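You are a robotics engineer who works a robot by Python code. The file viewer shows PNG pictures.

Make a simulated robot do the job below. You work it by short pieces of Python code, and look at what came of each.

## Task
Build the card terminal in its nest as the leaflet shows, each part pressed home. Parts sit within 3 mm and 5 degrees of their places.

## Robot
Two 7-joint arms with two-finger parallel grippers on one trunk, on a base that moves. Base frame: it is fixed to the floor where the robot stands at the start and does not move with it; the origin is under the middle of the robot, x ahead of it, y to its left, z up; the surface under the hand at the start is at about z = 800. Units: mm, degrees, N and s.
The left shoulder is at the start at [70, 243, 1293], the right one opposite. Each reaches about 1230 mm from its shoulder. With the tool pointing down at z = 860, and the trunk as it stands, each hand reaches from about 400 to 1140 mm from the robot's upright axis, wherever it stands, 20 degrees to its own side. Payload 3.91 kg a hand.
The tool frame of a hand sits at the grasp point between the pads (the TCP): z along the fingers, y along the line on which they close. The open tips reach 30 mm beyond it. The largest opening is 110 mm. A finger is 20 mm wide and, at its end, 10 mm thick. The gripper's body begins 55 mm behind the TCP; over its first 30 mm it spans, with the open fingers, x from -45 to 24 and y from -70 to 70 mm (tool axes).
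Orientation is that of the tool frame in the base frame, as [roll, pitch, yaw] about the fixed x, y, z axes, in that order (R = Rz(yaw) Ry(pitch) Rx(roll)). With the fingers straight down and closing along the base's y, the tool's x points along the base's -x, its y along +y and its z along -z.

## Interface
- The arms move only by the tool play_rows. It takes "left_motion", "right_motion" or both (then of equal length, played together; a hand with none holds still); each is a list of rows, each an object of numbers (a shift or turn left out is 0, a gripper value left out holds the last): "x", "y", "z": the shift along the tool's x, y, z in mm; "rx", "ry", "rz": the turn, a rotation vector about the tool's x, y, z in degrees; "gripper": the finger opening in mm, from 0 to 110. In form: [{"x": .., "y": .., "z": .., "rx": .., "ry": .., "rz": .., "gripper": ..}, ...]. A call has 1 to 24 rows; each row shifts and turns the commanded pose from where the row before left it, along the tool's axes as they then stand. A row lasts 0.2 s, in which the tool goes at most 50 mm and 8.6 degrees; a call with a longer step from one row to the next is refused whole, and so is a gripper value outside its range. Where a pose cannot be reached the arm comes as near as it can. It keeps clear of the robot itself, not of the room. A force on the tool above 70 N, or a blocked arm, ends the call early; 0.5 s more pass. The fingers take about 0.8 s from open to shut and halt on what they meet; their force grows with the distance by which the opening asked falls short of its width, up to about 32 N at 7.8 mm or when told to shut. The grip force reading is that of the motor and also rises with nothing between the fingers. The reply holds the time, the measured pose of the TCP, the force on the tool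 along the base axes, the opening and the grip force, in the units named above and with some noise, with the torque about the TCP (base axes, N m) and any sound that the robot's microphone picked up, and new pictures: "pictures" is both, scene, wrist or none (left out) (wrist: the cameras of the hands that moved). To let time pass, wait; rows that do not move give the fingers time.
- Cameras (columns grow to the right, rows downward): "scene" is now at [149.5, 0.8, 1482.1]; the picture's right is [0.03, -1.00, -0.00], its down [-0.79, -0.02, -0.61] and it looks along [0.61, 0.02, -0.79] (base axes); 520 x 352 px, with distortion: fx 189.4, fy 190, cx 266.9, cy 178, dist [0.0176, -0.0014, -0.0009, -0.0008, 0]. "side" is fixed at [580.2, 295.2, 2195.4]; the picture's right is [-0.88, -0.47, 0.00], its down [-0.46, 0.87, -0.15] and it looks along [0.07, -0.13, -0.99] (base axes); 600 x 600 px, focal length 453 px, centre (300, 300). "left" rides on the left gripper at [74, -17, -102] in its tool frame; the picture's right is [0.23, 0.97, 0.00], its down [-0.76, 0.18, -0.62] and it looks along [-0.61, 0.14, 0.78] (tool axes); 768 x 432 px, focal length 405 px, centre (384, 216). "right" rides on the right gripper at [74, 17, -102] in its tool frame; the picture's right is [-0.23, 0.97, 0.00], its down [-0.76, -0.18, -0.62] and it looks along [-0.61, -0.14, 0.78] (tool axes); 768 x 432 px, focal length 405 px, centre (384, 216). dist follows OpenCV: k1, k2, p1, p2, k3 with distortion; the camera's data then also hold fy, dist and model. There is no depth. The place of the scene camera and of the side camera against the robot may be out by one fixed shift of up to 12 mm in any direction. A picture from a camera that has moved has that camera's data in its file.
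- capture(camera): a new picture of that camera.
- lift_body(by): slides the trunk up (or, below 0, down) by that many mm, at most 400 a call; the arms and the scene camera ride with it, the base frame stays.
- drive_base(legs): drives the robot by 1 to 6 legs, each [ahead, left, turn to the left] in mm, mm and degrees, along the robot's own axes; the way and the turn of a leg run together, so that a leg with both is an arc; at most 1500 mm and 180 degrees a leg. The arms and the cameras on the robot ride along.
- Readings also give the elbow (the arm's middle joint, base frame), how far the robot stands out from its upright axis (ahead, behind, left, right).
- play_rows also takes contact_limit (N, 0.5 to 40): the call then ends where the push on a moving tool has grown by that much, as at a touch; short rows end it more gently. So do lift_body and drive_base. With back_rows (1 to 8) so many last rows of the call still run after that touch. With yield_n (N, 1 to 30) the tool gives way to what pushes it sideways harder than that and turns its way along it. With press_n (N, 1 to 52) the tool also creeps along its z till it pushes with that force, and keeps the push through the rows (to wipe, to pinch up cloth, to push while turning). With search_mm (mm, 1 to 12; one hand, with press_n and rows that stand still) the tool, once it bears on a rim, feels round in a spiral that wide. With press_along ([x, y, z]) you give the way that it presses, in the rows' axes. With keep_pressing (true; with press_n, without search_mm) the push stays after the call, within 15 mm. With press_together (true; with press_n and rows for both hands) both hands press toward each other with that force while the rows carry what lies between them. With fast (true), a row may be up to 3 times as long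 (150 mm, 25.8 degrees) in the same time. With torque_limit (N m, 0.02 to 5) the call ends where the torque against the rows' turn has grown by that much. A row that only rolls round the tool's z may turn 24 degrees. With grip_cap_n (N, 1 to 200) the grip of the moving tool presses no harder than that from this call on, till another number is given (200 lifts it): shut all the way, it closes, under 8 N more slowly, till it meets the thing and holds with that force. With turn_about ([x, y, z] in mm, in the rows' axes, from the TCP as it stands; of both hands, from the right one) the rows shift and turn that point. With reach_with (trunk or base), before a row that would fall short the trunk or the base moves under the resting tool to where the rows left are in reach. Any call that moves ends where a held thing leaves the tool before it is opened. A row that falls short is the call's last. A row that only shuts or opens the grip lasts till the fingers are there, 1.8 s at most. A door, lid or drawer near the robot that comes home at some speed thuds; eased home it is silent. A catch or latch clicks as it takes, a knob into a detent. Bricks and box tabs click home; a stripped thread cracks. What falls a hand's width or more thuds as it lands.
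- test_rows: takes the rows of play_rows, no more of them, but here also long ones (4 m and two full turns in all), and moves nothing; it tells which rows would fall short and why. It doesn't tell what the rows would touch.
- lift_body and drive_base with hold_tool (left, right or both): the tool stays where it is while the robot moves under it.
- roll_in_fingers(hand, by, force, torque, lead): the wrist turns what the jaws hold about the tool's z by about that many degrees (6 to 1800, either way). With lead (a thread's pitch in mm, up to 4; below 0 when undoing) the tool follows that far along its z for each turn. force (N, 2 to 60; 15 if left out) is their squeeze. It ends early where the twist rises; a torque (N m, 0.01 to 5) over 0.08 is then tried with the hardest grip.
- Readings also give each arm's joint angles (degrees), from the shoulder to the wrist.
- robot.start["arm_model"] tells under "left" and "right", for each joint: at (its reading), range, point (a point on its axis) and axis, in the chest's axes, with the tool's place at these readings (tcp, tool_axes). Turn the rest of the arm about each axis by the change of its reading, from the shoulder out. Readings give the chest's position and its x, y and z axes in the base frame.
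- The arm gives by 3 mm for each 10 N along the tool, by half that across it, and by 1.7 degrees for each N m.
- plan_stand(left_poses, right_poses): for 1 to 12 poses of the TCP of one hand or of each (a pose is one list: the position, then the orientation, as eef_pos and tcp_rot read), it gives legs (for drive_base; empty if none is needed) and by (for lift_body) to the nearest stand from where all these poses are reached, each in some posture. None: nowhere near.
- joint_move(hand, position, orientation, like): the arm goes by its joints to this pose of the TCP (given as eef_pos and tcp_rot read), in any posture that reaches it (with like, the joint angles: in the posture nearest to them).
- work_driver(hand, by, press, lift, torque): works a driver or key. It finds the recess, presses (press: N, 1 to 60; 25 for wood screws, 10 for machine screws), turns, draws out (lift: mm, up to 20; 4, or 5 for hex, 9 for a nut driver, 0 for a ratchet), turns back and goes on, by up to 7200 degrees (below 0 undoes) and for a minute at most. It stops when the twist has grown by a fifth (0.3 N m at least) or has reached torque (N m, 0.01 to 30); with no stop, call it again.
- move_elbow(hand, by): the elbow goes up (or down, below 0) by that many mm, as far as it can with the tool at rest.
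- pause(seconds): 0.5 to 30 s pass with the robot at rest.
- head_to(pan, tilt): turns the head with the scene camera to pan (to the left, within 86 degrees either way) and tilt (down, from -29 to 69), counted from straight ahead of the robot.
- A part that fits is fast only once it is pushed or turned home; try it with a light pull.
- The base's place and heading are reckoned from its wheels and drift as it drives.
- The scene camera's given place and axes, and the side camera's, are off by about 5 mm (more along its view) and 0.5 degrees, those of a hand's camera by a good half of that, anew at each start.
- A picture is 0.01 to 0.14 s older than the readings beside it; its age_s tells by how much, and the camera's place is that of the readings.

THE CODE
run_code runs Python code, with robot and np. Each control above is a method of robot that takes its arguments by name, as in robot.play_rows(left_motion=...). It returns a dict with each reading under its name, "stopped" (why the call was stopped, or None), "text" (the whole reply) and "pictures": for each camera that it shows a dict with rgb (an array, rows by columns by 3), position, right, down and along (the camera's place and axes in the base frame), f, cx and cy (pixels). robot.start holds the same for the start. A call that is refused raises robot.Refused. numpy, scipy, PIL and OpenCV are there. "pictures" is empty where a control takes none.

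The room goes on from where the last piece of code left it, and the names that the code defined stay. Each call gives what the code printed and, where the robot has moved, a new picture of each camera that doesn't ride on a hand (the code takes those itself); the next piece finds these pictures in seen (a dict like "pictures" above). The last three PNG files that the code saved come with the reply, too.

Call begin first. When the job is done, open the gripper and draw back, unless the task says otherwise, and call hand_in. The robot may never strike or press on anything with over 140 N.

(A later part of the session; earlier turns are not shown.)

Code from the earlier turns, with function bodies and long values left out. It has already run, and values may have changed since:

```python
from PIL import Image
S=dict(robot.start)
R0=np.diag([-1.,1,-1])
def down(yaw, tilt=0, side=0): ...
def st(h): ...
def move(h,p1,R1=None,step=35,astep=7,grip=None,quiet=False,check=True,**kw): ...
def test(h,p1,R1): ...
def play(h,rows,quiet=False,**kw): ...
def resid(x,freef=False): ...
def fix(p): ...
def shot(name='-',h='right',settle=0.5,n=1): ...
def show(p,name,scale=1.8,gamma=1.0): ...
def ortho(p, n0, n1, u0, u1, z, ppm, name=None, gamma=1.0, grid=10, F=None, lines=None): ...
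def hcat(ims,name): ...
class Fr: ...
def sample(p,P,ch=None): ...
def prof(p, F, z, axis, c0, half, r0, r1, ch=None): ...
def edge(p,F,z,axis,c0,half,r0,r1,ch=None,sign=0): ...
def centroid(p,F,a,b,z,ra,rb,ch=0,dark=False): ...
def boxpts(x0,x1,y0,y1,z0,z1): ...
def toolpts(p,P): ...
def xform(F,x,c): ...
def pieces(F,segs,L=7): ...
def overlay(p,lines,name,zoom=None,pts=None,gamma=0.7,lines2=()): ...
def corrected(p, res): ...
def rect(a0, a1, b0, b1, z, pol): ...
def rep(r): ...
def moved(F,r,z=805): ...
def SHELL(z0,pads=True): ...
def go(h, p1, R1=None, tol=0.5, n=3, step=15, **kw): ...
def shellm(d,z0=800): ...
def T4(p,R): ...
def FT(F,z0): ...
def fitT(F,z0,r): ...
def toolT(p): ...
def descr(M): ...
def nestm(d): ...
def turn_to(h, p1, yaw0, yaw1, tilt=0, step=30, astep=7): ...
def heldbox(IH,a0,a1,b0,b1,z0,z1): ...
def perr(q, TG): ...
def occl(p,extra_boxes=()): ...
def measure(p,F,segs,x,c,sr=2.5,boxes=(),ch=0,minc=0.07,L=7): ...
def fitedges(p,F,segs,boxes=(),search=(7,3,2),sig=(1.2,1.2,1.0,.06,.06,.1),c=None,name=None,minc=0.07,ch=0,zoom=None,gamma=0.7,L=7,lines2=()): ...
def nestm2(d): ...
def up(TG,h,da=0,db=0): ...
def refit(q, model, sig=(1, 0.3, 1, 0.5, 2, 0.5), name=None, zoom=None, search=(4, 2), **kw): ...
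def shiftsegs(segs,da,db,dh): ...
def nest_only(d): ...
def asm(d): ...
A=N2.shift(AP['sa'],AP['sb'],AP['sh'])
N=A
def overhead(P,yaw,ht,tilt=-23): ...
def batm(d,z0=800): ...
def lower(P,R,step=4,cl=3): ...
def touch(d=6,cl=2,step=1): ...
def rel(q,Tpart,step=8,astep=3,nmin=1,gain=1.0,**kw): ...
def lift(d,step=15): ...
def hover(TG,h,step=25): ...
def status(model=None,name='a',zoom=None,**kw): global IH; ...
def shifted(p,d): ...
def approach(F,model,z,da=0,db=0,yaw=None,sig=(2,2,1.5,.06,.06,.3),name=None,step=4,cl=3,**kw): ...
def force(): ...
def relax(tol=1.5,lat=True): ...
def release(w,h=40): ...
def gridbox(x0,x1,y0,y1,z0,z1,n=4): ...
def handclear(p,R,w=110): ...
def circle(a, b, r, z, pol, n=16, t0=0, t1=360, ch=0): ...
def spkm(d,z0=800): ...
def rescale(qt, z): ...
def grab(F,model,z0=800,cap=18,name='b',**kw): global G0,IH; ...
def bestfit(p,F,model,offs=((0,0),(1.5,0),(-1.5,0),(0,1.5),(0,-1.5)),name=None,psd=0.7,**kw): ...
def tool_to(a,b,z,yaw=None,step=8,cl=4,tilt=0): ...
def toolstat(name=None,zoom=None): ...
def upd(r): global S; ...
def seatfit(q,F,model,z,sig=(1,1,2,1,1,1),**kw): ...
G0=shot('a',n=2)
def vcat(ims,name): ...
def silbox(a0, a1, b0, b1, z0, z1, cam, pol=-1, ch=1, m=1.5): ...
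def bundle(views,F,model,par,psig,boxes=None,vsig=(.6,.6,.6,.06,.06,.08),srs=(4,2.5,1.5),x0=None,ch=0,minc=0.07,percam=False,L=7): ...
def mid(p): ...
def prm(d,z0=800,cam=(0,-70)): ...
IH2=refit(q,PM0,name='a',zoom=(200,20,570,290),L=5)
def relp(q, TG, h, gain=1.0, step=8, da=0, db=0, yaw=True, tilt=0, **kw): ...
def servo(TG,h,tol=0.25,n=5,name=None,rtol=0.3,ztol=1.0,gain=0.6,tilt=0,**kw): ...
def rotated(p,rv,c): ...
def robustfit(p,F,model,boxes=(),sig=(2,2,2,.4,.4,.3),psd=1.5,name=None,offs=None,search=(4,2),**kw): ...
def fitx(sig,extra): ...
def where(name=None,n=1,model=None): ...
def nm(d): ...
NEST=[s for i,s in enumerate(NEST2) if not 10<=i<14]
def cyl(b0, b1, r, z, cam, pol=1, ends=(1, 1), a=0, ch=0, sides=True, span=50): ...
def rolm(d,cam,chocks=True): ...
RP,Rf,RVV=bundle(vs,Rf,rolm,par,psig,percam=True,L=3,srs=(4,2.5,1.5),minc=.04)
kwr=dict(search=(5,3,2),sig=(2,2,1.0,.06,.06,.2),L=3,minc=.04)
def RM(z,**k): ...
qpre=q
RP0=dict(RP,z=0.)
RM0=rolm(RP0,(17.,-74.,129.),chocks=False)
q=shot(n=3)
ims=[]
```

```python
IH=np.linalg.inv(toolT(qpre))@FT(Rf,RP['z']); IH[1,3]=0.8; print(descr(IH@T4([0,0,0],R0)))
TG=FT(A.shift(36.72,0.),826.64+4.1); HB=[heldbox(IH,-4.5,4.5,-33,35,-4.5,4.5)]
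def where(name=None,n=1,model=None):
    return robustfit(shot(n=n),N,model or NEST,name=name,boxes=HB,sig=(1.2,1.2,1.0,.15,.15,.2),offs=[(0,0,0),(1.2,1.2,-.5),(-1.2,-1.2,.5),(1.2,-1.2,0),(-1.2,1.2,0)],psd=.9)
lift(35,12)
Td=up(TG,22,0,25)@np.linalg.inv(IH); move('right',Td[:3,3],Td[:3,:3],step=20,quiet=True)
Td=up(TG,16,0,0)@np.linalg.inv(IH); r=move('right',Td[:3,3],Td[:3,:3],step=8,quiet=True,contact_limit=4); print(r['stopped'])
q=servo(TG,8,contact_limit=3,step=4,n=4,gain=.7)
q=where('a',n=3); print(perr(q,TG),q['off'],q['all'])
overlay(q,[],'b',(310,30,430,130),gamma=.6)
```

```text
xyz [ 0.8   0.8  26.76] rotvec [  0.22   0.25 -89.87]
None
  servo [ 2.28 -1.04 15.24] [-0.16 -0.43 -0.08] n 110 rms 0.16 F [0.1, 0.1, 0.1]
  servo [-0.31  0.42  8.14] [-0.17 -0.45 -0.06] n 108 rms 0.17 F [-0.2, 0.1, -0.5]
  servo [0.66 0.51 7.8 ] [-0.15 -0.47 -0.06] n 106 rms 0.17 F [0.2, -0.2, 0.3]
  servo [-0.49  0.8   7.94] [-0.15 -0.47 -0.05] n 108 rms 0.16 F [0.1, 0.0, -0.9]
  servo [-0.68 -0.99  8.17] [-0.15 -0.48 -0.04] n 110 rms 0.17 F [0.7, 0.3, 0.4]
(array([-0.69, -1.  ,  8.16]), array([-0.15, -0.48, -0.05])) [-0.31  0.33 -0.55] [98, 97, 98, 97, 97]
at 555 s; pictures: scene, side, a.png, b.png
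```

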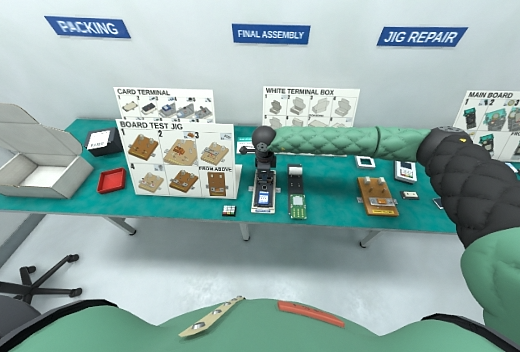

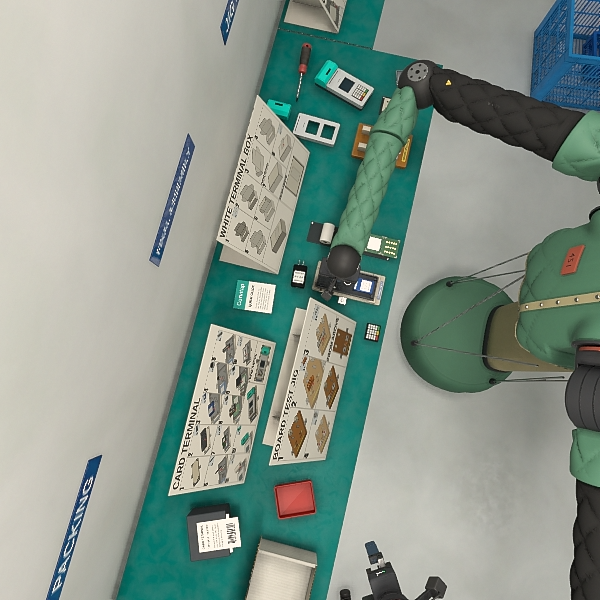

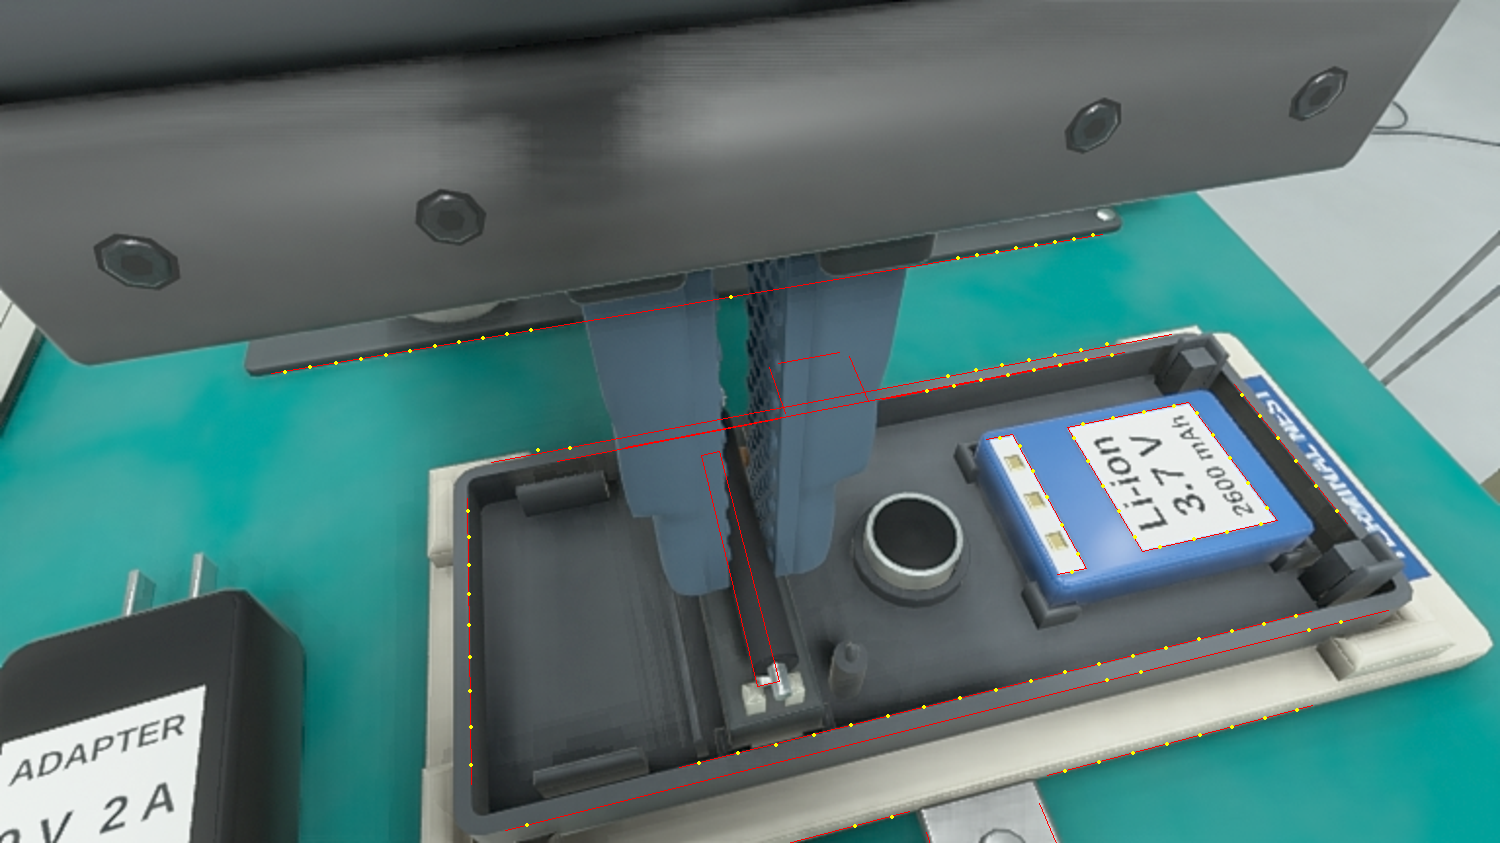

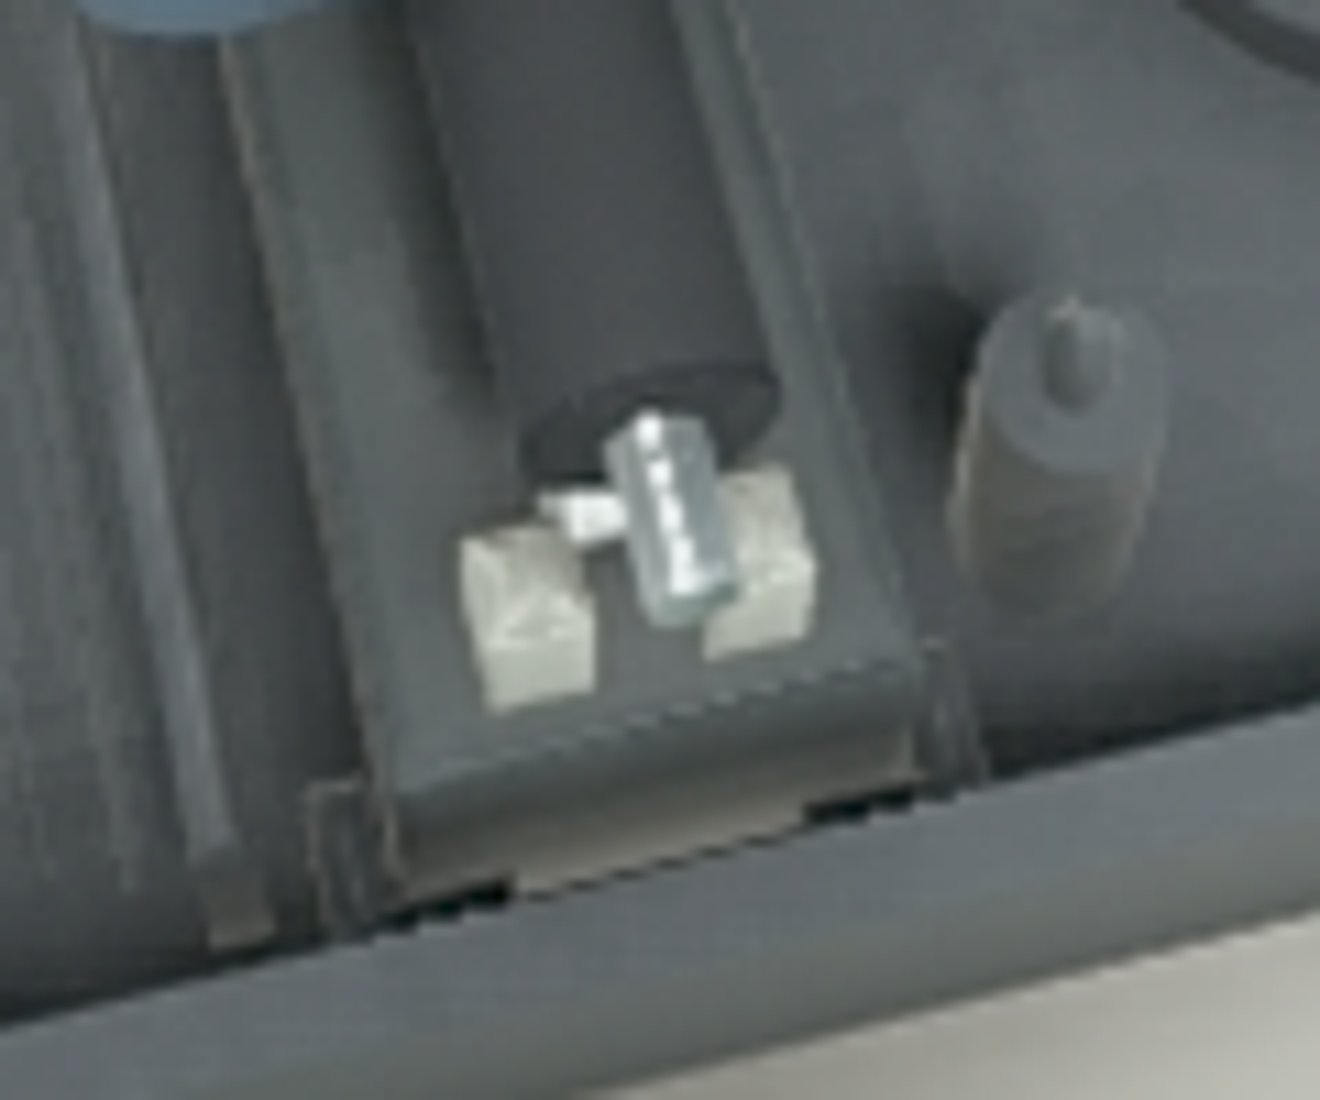

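```python
q=servo(TG,7,contact_limit=3,step=4,n=6,gain=.45,tol=.4)
r=relp(q,TG,-1.5,gain=.4,step=1,contact_limit=3)
q=where(n=2); print(perr(q,TG),S['right_ft_force'],S['right_moment'])
overlay(q,[],'b',(310,30,430,130),gamma=.6)
```

```text
servo [-0.67 -0.98  8.16] [-0.15 -0.48 -0.05] n 110 rms 0.18 F [-0.2, -0.9, 0.3]
  servo [0.35 0.16 6.67] [-0.16 -0.44 -0.08] n 106 rms 0.18 F [0.2, 0.2, -0.4]
  >> stopped in row 7 (right hand): the force on the tool changed by as much as was asked; the commanded pose now lies on the row's line, as far along as the tool got
(array([0.97, 0.68, 2.53]), array([-0.14, -0.47, -0.03])) [-1.7, -1.4, 0.6] [0.0, 0.02, -0.01]
at 559 s; pictures: scene, side, b.png
```

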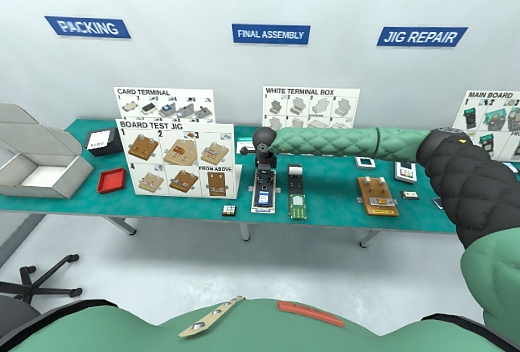

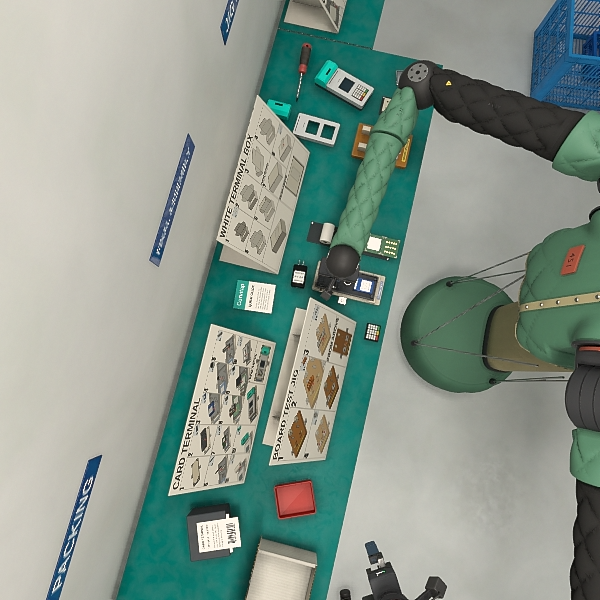

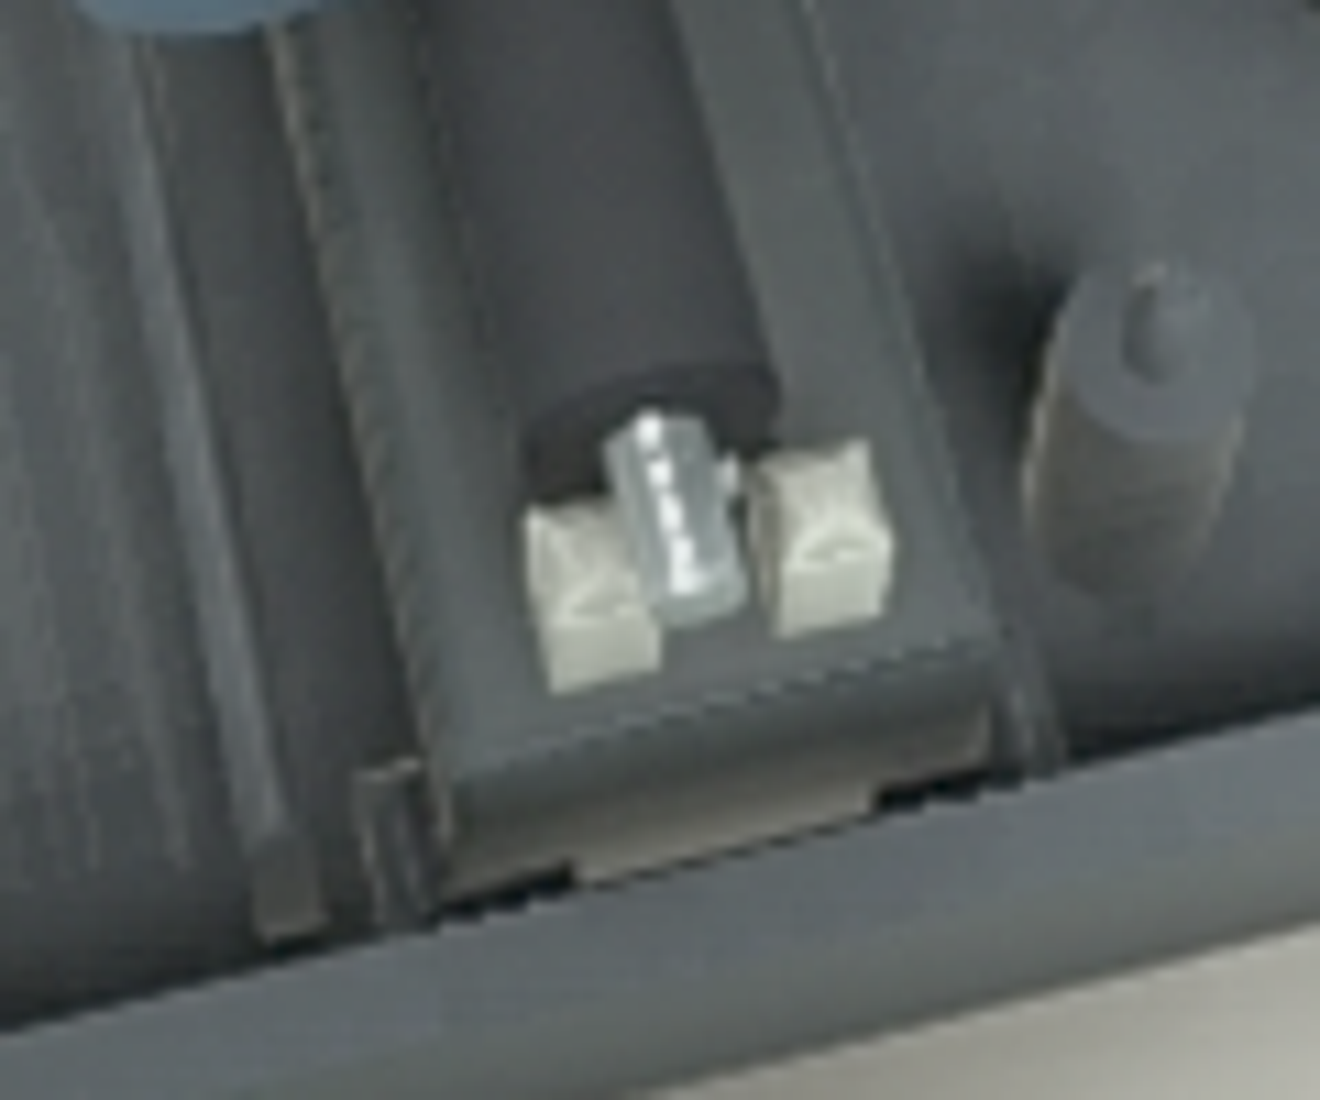

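```python
r=relp(q,TG,2.3,gain=.85,step=1)
q=where(); print(perr(q,TG),S['right_ft_force'])
r=relp(q,TG,-2,gain=.6,step=.7,contact_limit=4)
q=where(n=2); print(perr(q,TG),S['right_ft_force'],S['right_moment'])
overlay(q,[],'b',(310,30,430,130),gamma=.6)
```

```text
(array([-0.22, -0.28,  1.99]), array([-0.1 , -0.43, -0.11])) [-0.8, -0.7, -0.1]
  ** t=562.3 heard: snap
  >> heard: snap | stopped in row 6 (right hand): the force on the tool changed by as much as was asked; the commanded pose now lies on the row's line, as far along as the tool got
(array([-0.05,  0.33, -0.53]), array([-0.33, -0.42, -0.14])) [0.4, -4.3, -1.0] [-0.16, -0.05, -0.01]
at 563 s; pictures: scene, side, b.png
```

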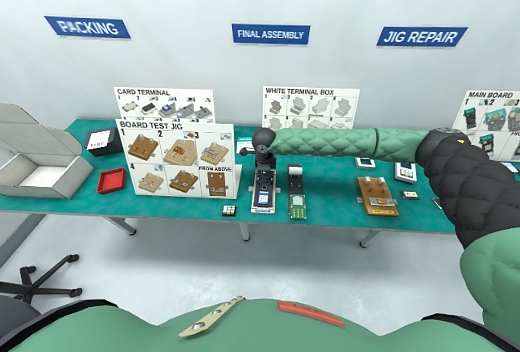

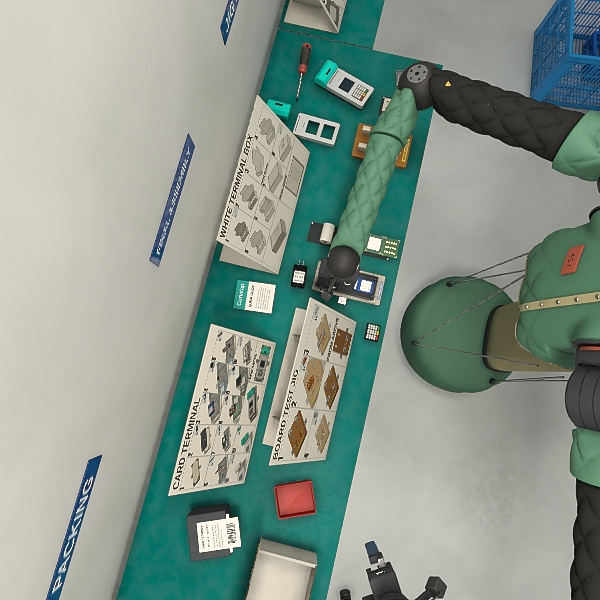

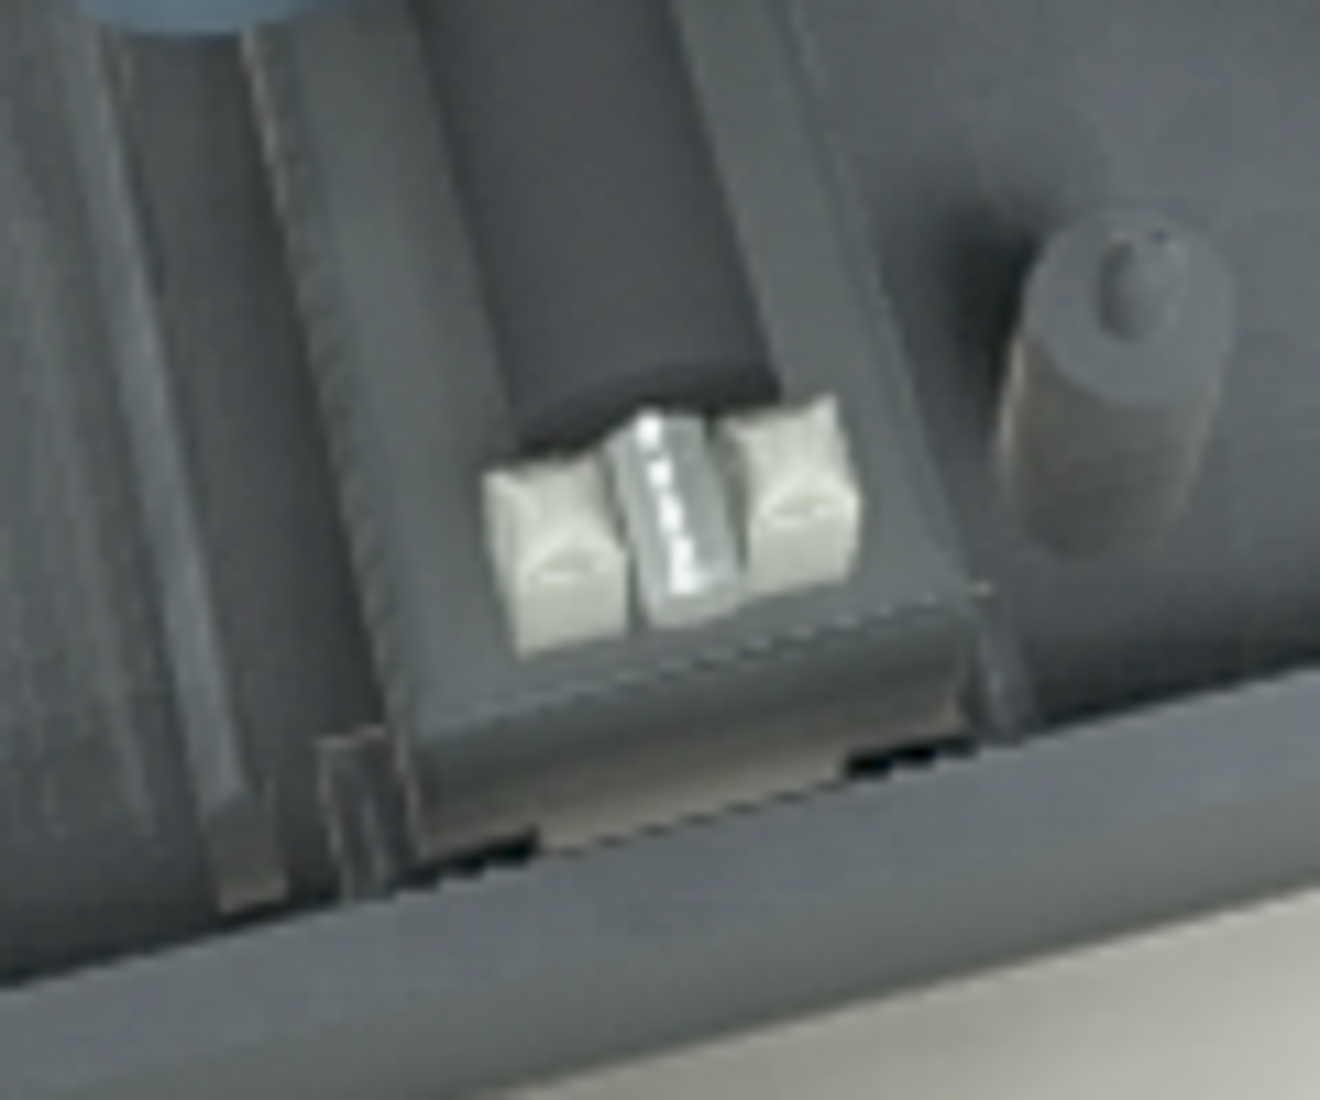

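```python
relax(); r=play('right',[dict(x=0)]*5,press_n=7)
relax(); play('right',[dict(gripper=22)]); HB=[]
lift(12,4); lift(18,9); q=shot(n=2); overlay(q,[],'a',(280,10,480,260),gamma=.6)
lift(20,20); move('right',A(36,40,910),down(A.hd-90),step=20,quiet=True,grip=90)
turn_to('right',A(30,10,885),A.hd-90,A.hd)
move('right',A(30,0,875),down(A.hd),step=20,quiet=True); BV=[shot('b',n=3)]
move('right',A(-45,0,870),down(A.hd),step=20,quiet=True); BV.append(shot('c',n=3))
```

```text
relax [ 0.2  0.2 -1.3] 4
right t 568.3 pos [617.5, -11.0, 856.7] rot [179.5, -0.1, 104.1] F [-0.6, -0.9, 7.5] M [-0.09, 0.01, 0.0] w 6.7 gf 23.8 stop None
relax [ 0.3  1.1 -0.3] 3
right t 572.1 pos [617.5, -9.4, 857.8] rot [179.5, 0.0, 104.1] F [1.2, -0.9, -0.5] M [-0.04, 0.03, -0.01] w 21.9 gf 0.1 stop None
turn_to [588.24 187.44 886.3 ] [77.6, 28.8, -99.8, 111.1, -106.5, 79.0, -94.4]
at 582 s; pictures: scene, side, a.png, b.png, c.png
```

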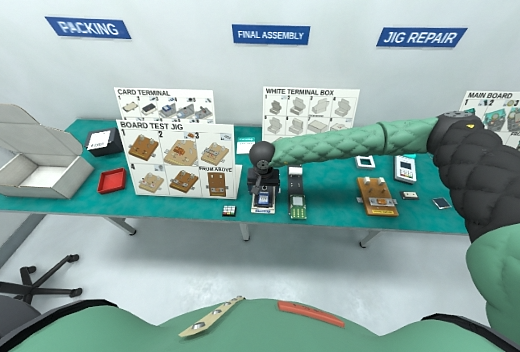

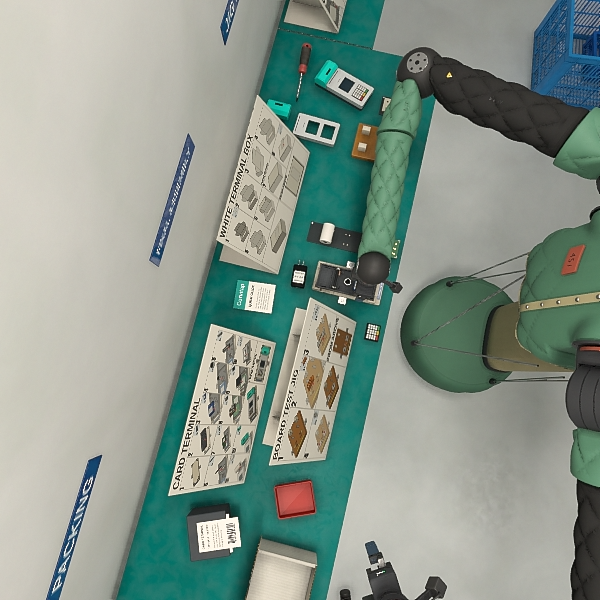

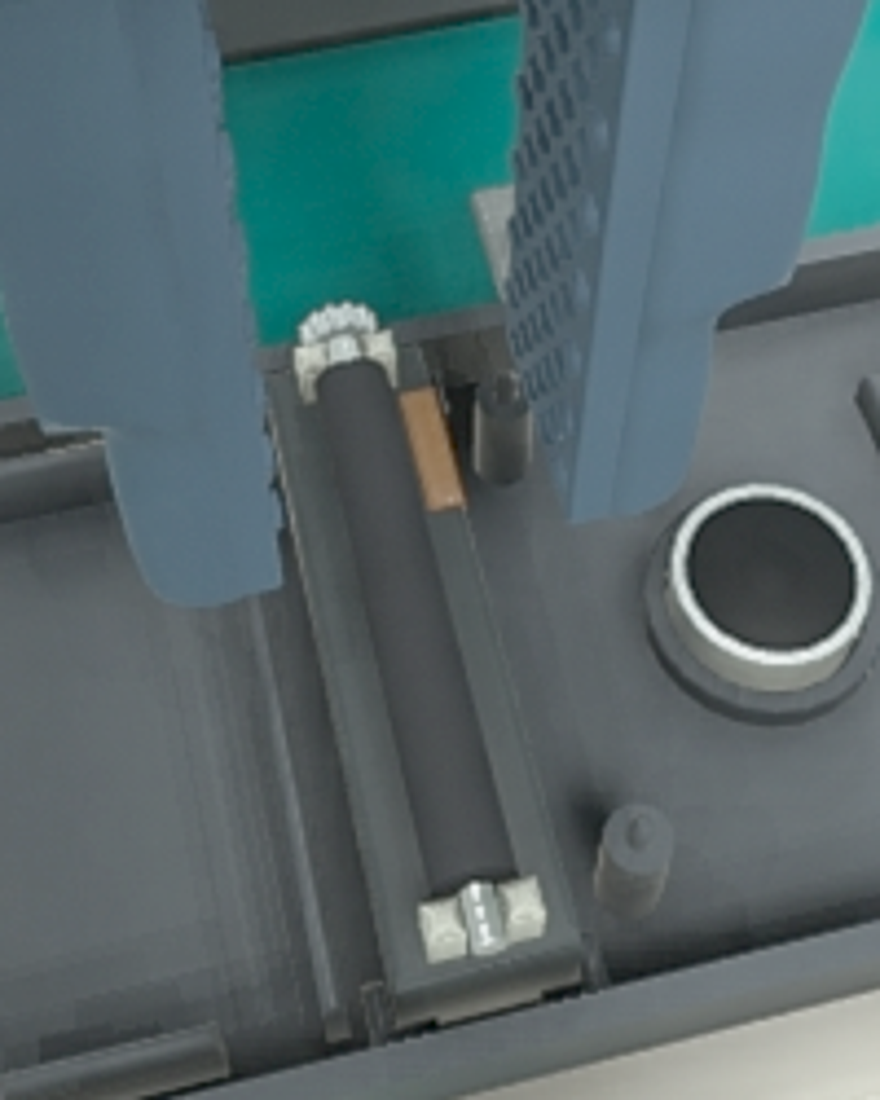

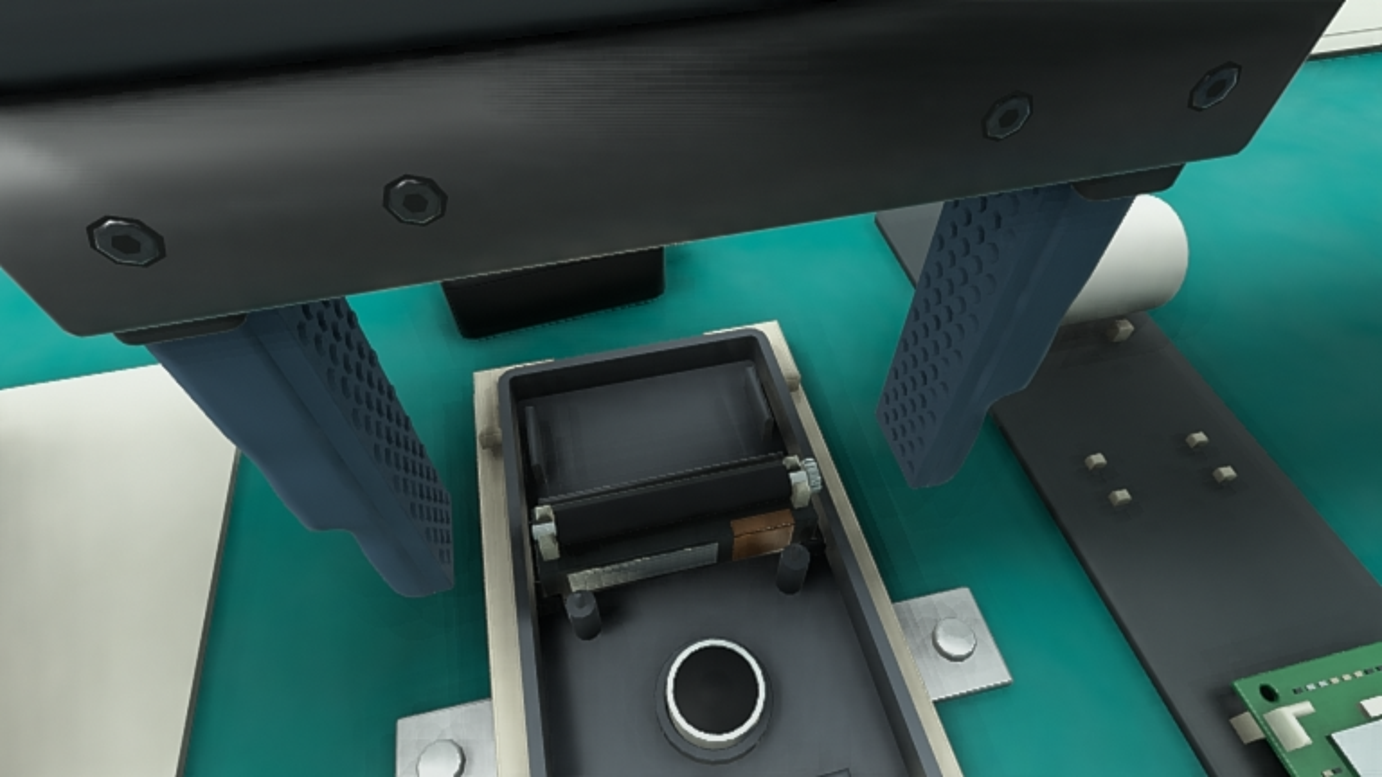

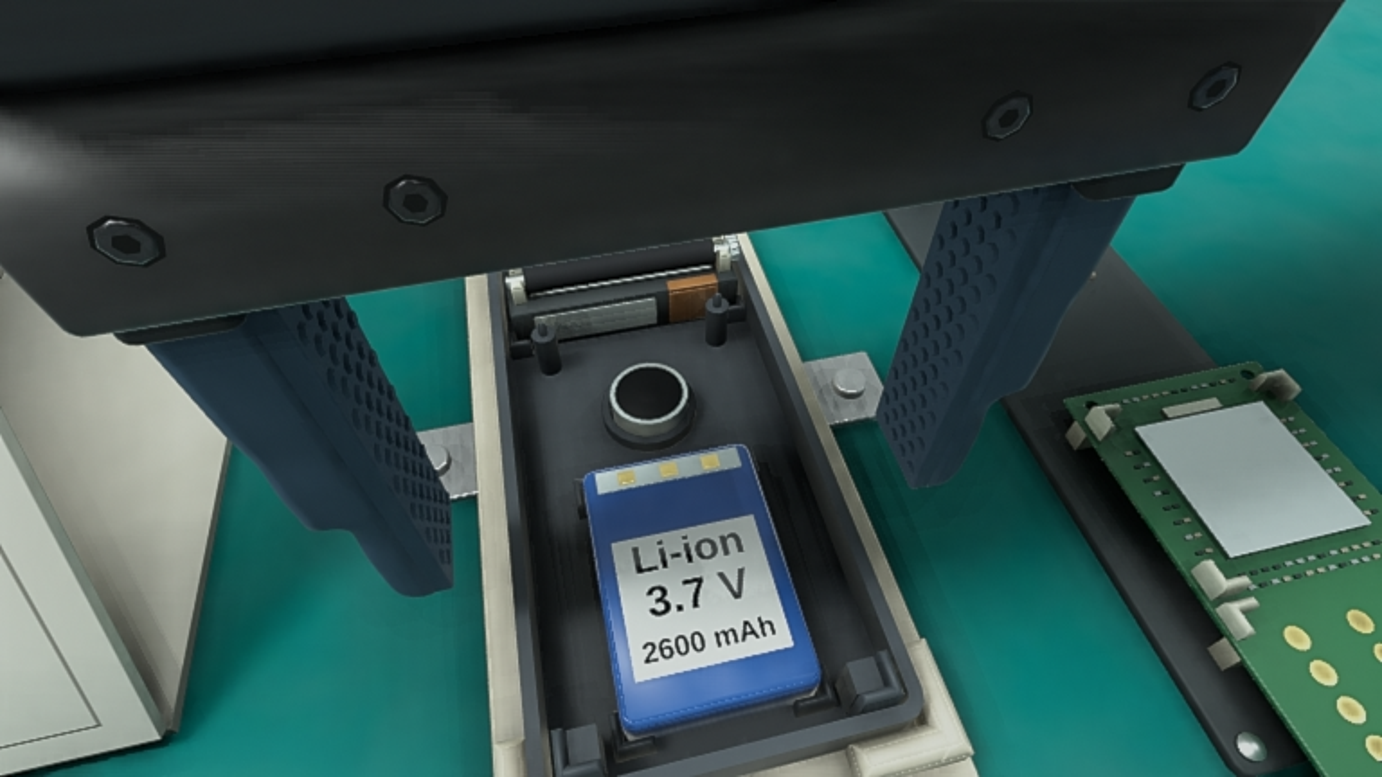

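```python
play('right',[dict(gripper=100)],quiet=True)
move('right',A(-70,0,866),down(A.hd),step=20,quiet=True); BV.append(shot(n=3))
move('right',A(-15,0,868),down(A.hd),step=20,quiet=True); BV.append(shot(n=3))
p,R=overhead(A(-75,0,823),A.hd,172); print(test('right',p,R)['text'], A.inv(p)); move('right',p,R,step=20,quiet=True); BV.append(shot(n=3))
p,R=overhead(A(15,0,823),A.hd,180); move('right',p,R,step=20,quiet=True); BV.append(shot(n=3))
BVr=[robustfit(p,N,NEST,sig=(1.2,1.2,1.0,.15,.15,.2),psd=.9) for p in BV]
for q in BVr: print(q['off'],q['fit']['n'],'%.2f'%q['fit']['rms'],q['all'])
vcat([ortho(BVr[i],10,32,-40,40,825,14,F=A,grid=5,gamma=.5) for i in (0,1,3,5)],'a')
vcat([ortho(BVr[i],-97,-72,-40,40,825,14,F=A,grid=5,gamma=.5) for i in (1,2,4)],'b')
```

```text
every row is in reach
every row is in reach [-46.74  17.   872.19]
[ 1.92 -0.69  0.44] 115 0.19 [90, 90, 90, 90, 90, 90, 90, 90, 90]
[-0.16 -1.33 -0.12] 159 0.16 [123, 123, 123, 123, 123, 123, 123, 123, 123]
[ 0.54 -0.59  0.12] 133 0.19 [102, 102, 103, 102, 102, 102, 102, 102, 102]
[ 1.15 -1.01 -0.5 ] 149 0.14 [121, 120, 121, 120, 120, 120, 120, 120, 120]
[ 0.1  -1.58 -0.15] 104 0.12 [92, 92, 92, 92, 92, 92, 92, 92, 92]
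[ 1.9  -0.48  0.48] 120 0.13 [96, 95, 95, 95, 95, 96, 95, 95, 95]
at 590 s; pictures: scene, side, a.png, b.png
```

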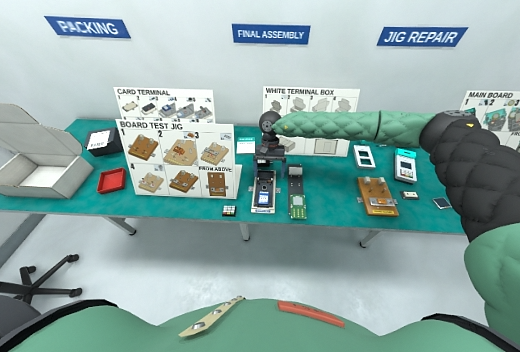

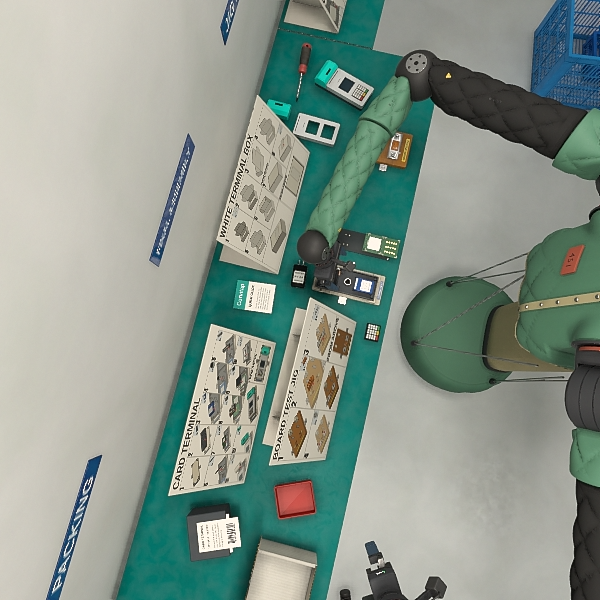

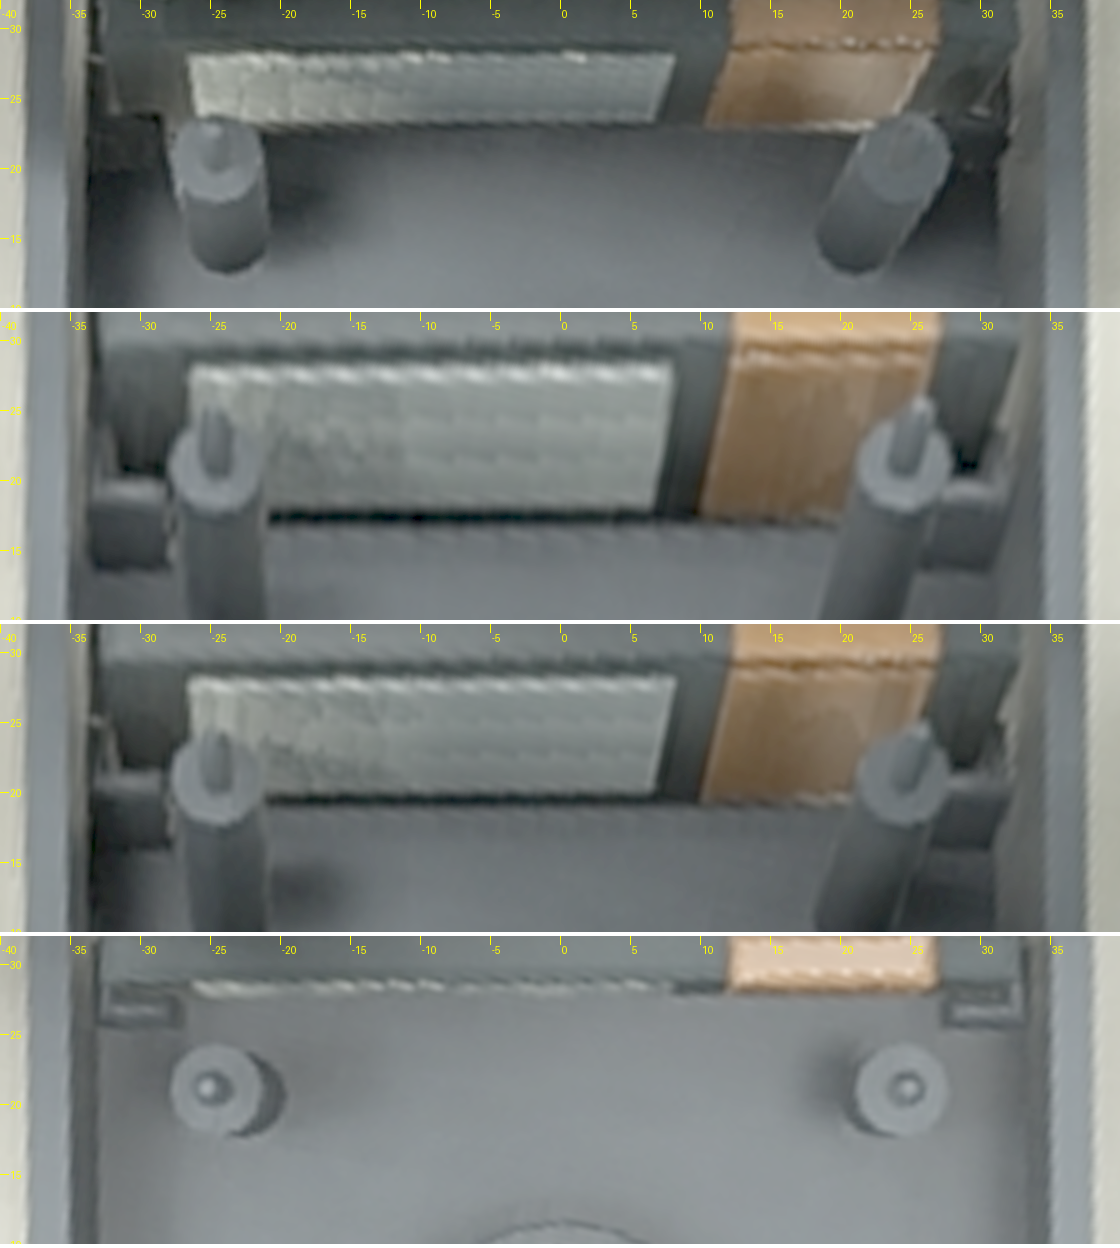

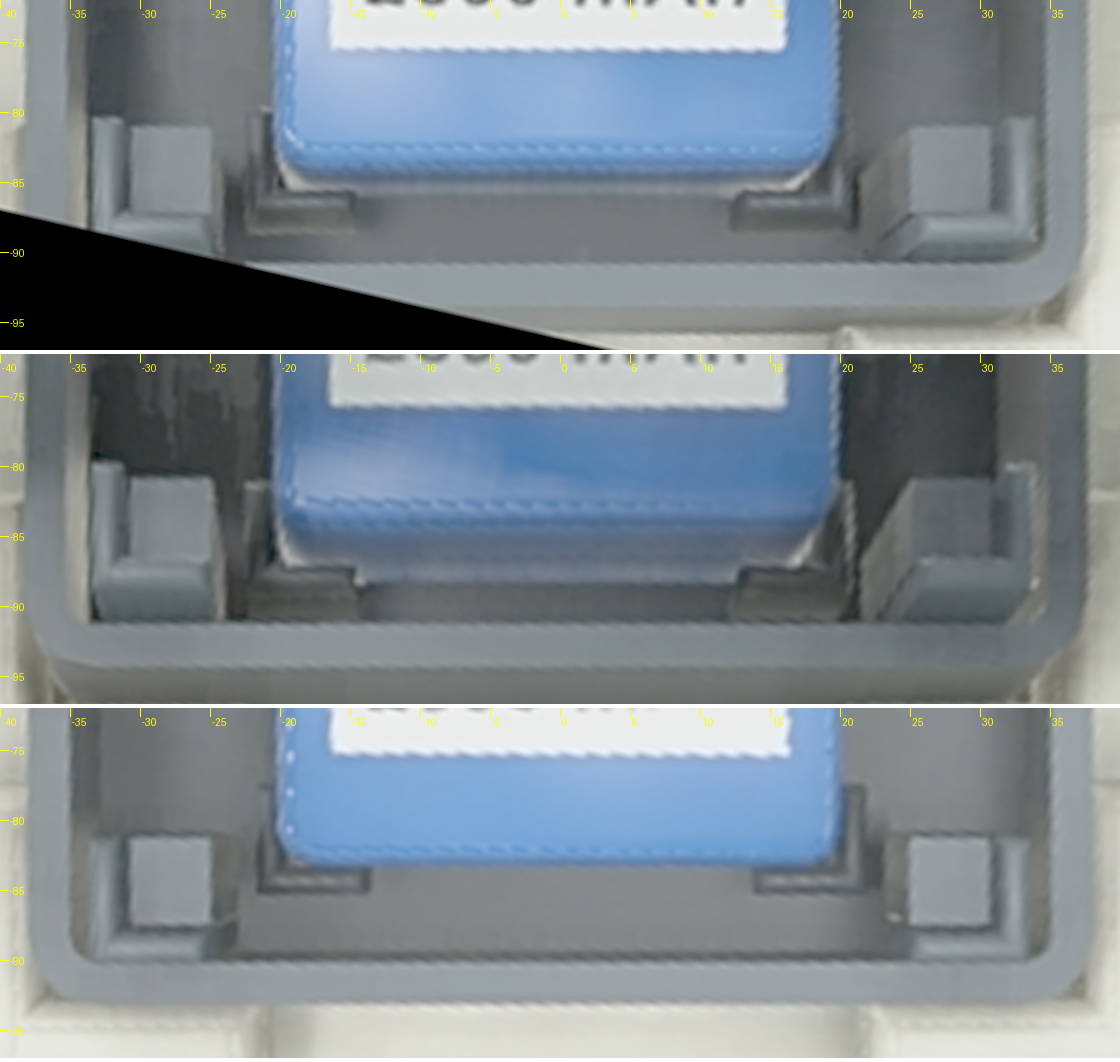

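```python
lift(15,15)
move('right',A(-40,138,885),down(A.hd),step=25,quiet=True); BD=[shot(n=2)]
move('right',A(-85,138,862),down(A.hd),step=25,quiet=True); BD.append(shot('a',n=3))
move('right',A(-115,138,862),down(A.hd),step=25,quiet=True); BD.append(shot(n=3))
p,R=overhead(A(-85,138,813),A.hd,180); move('right',p,R,step=20,quiet=True); BD.append(shot(n=3))
hcat([ortho(mid(BD[i]),-150,-20,95,180,812.8,8,F=A,grid=10,gamma=.8) for i in (1,3)],'b')
```

```text
at 598 s; pictures: scene, side, a.png, b.png
```

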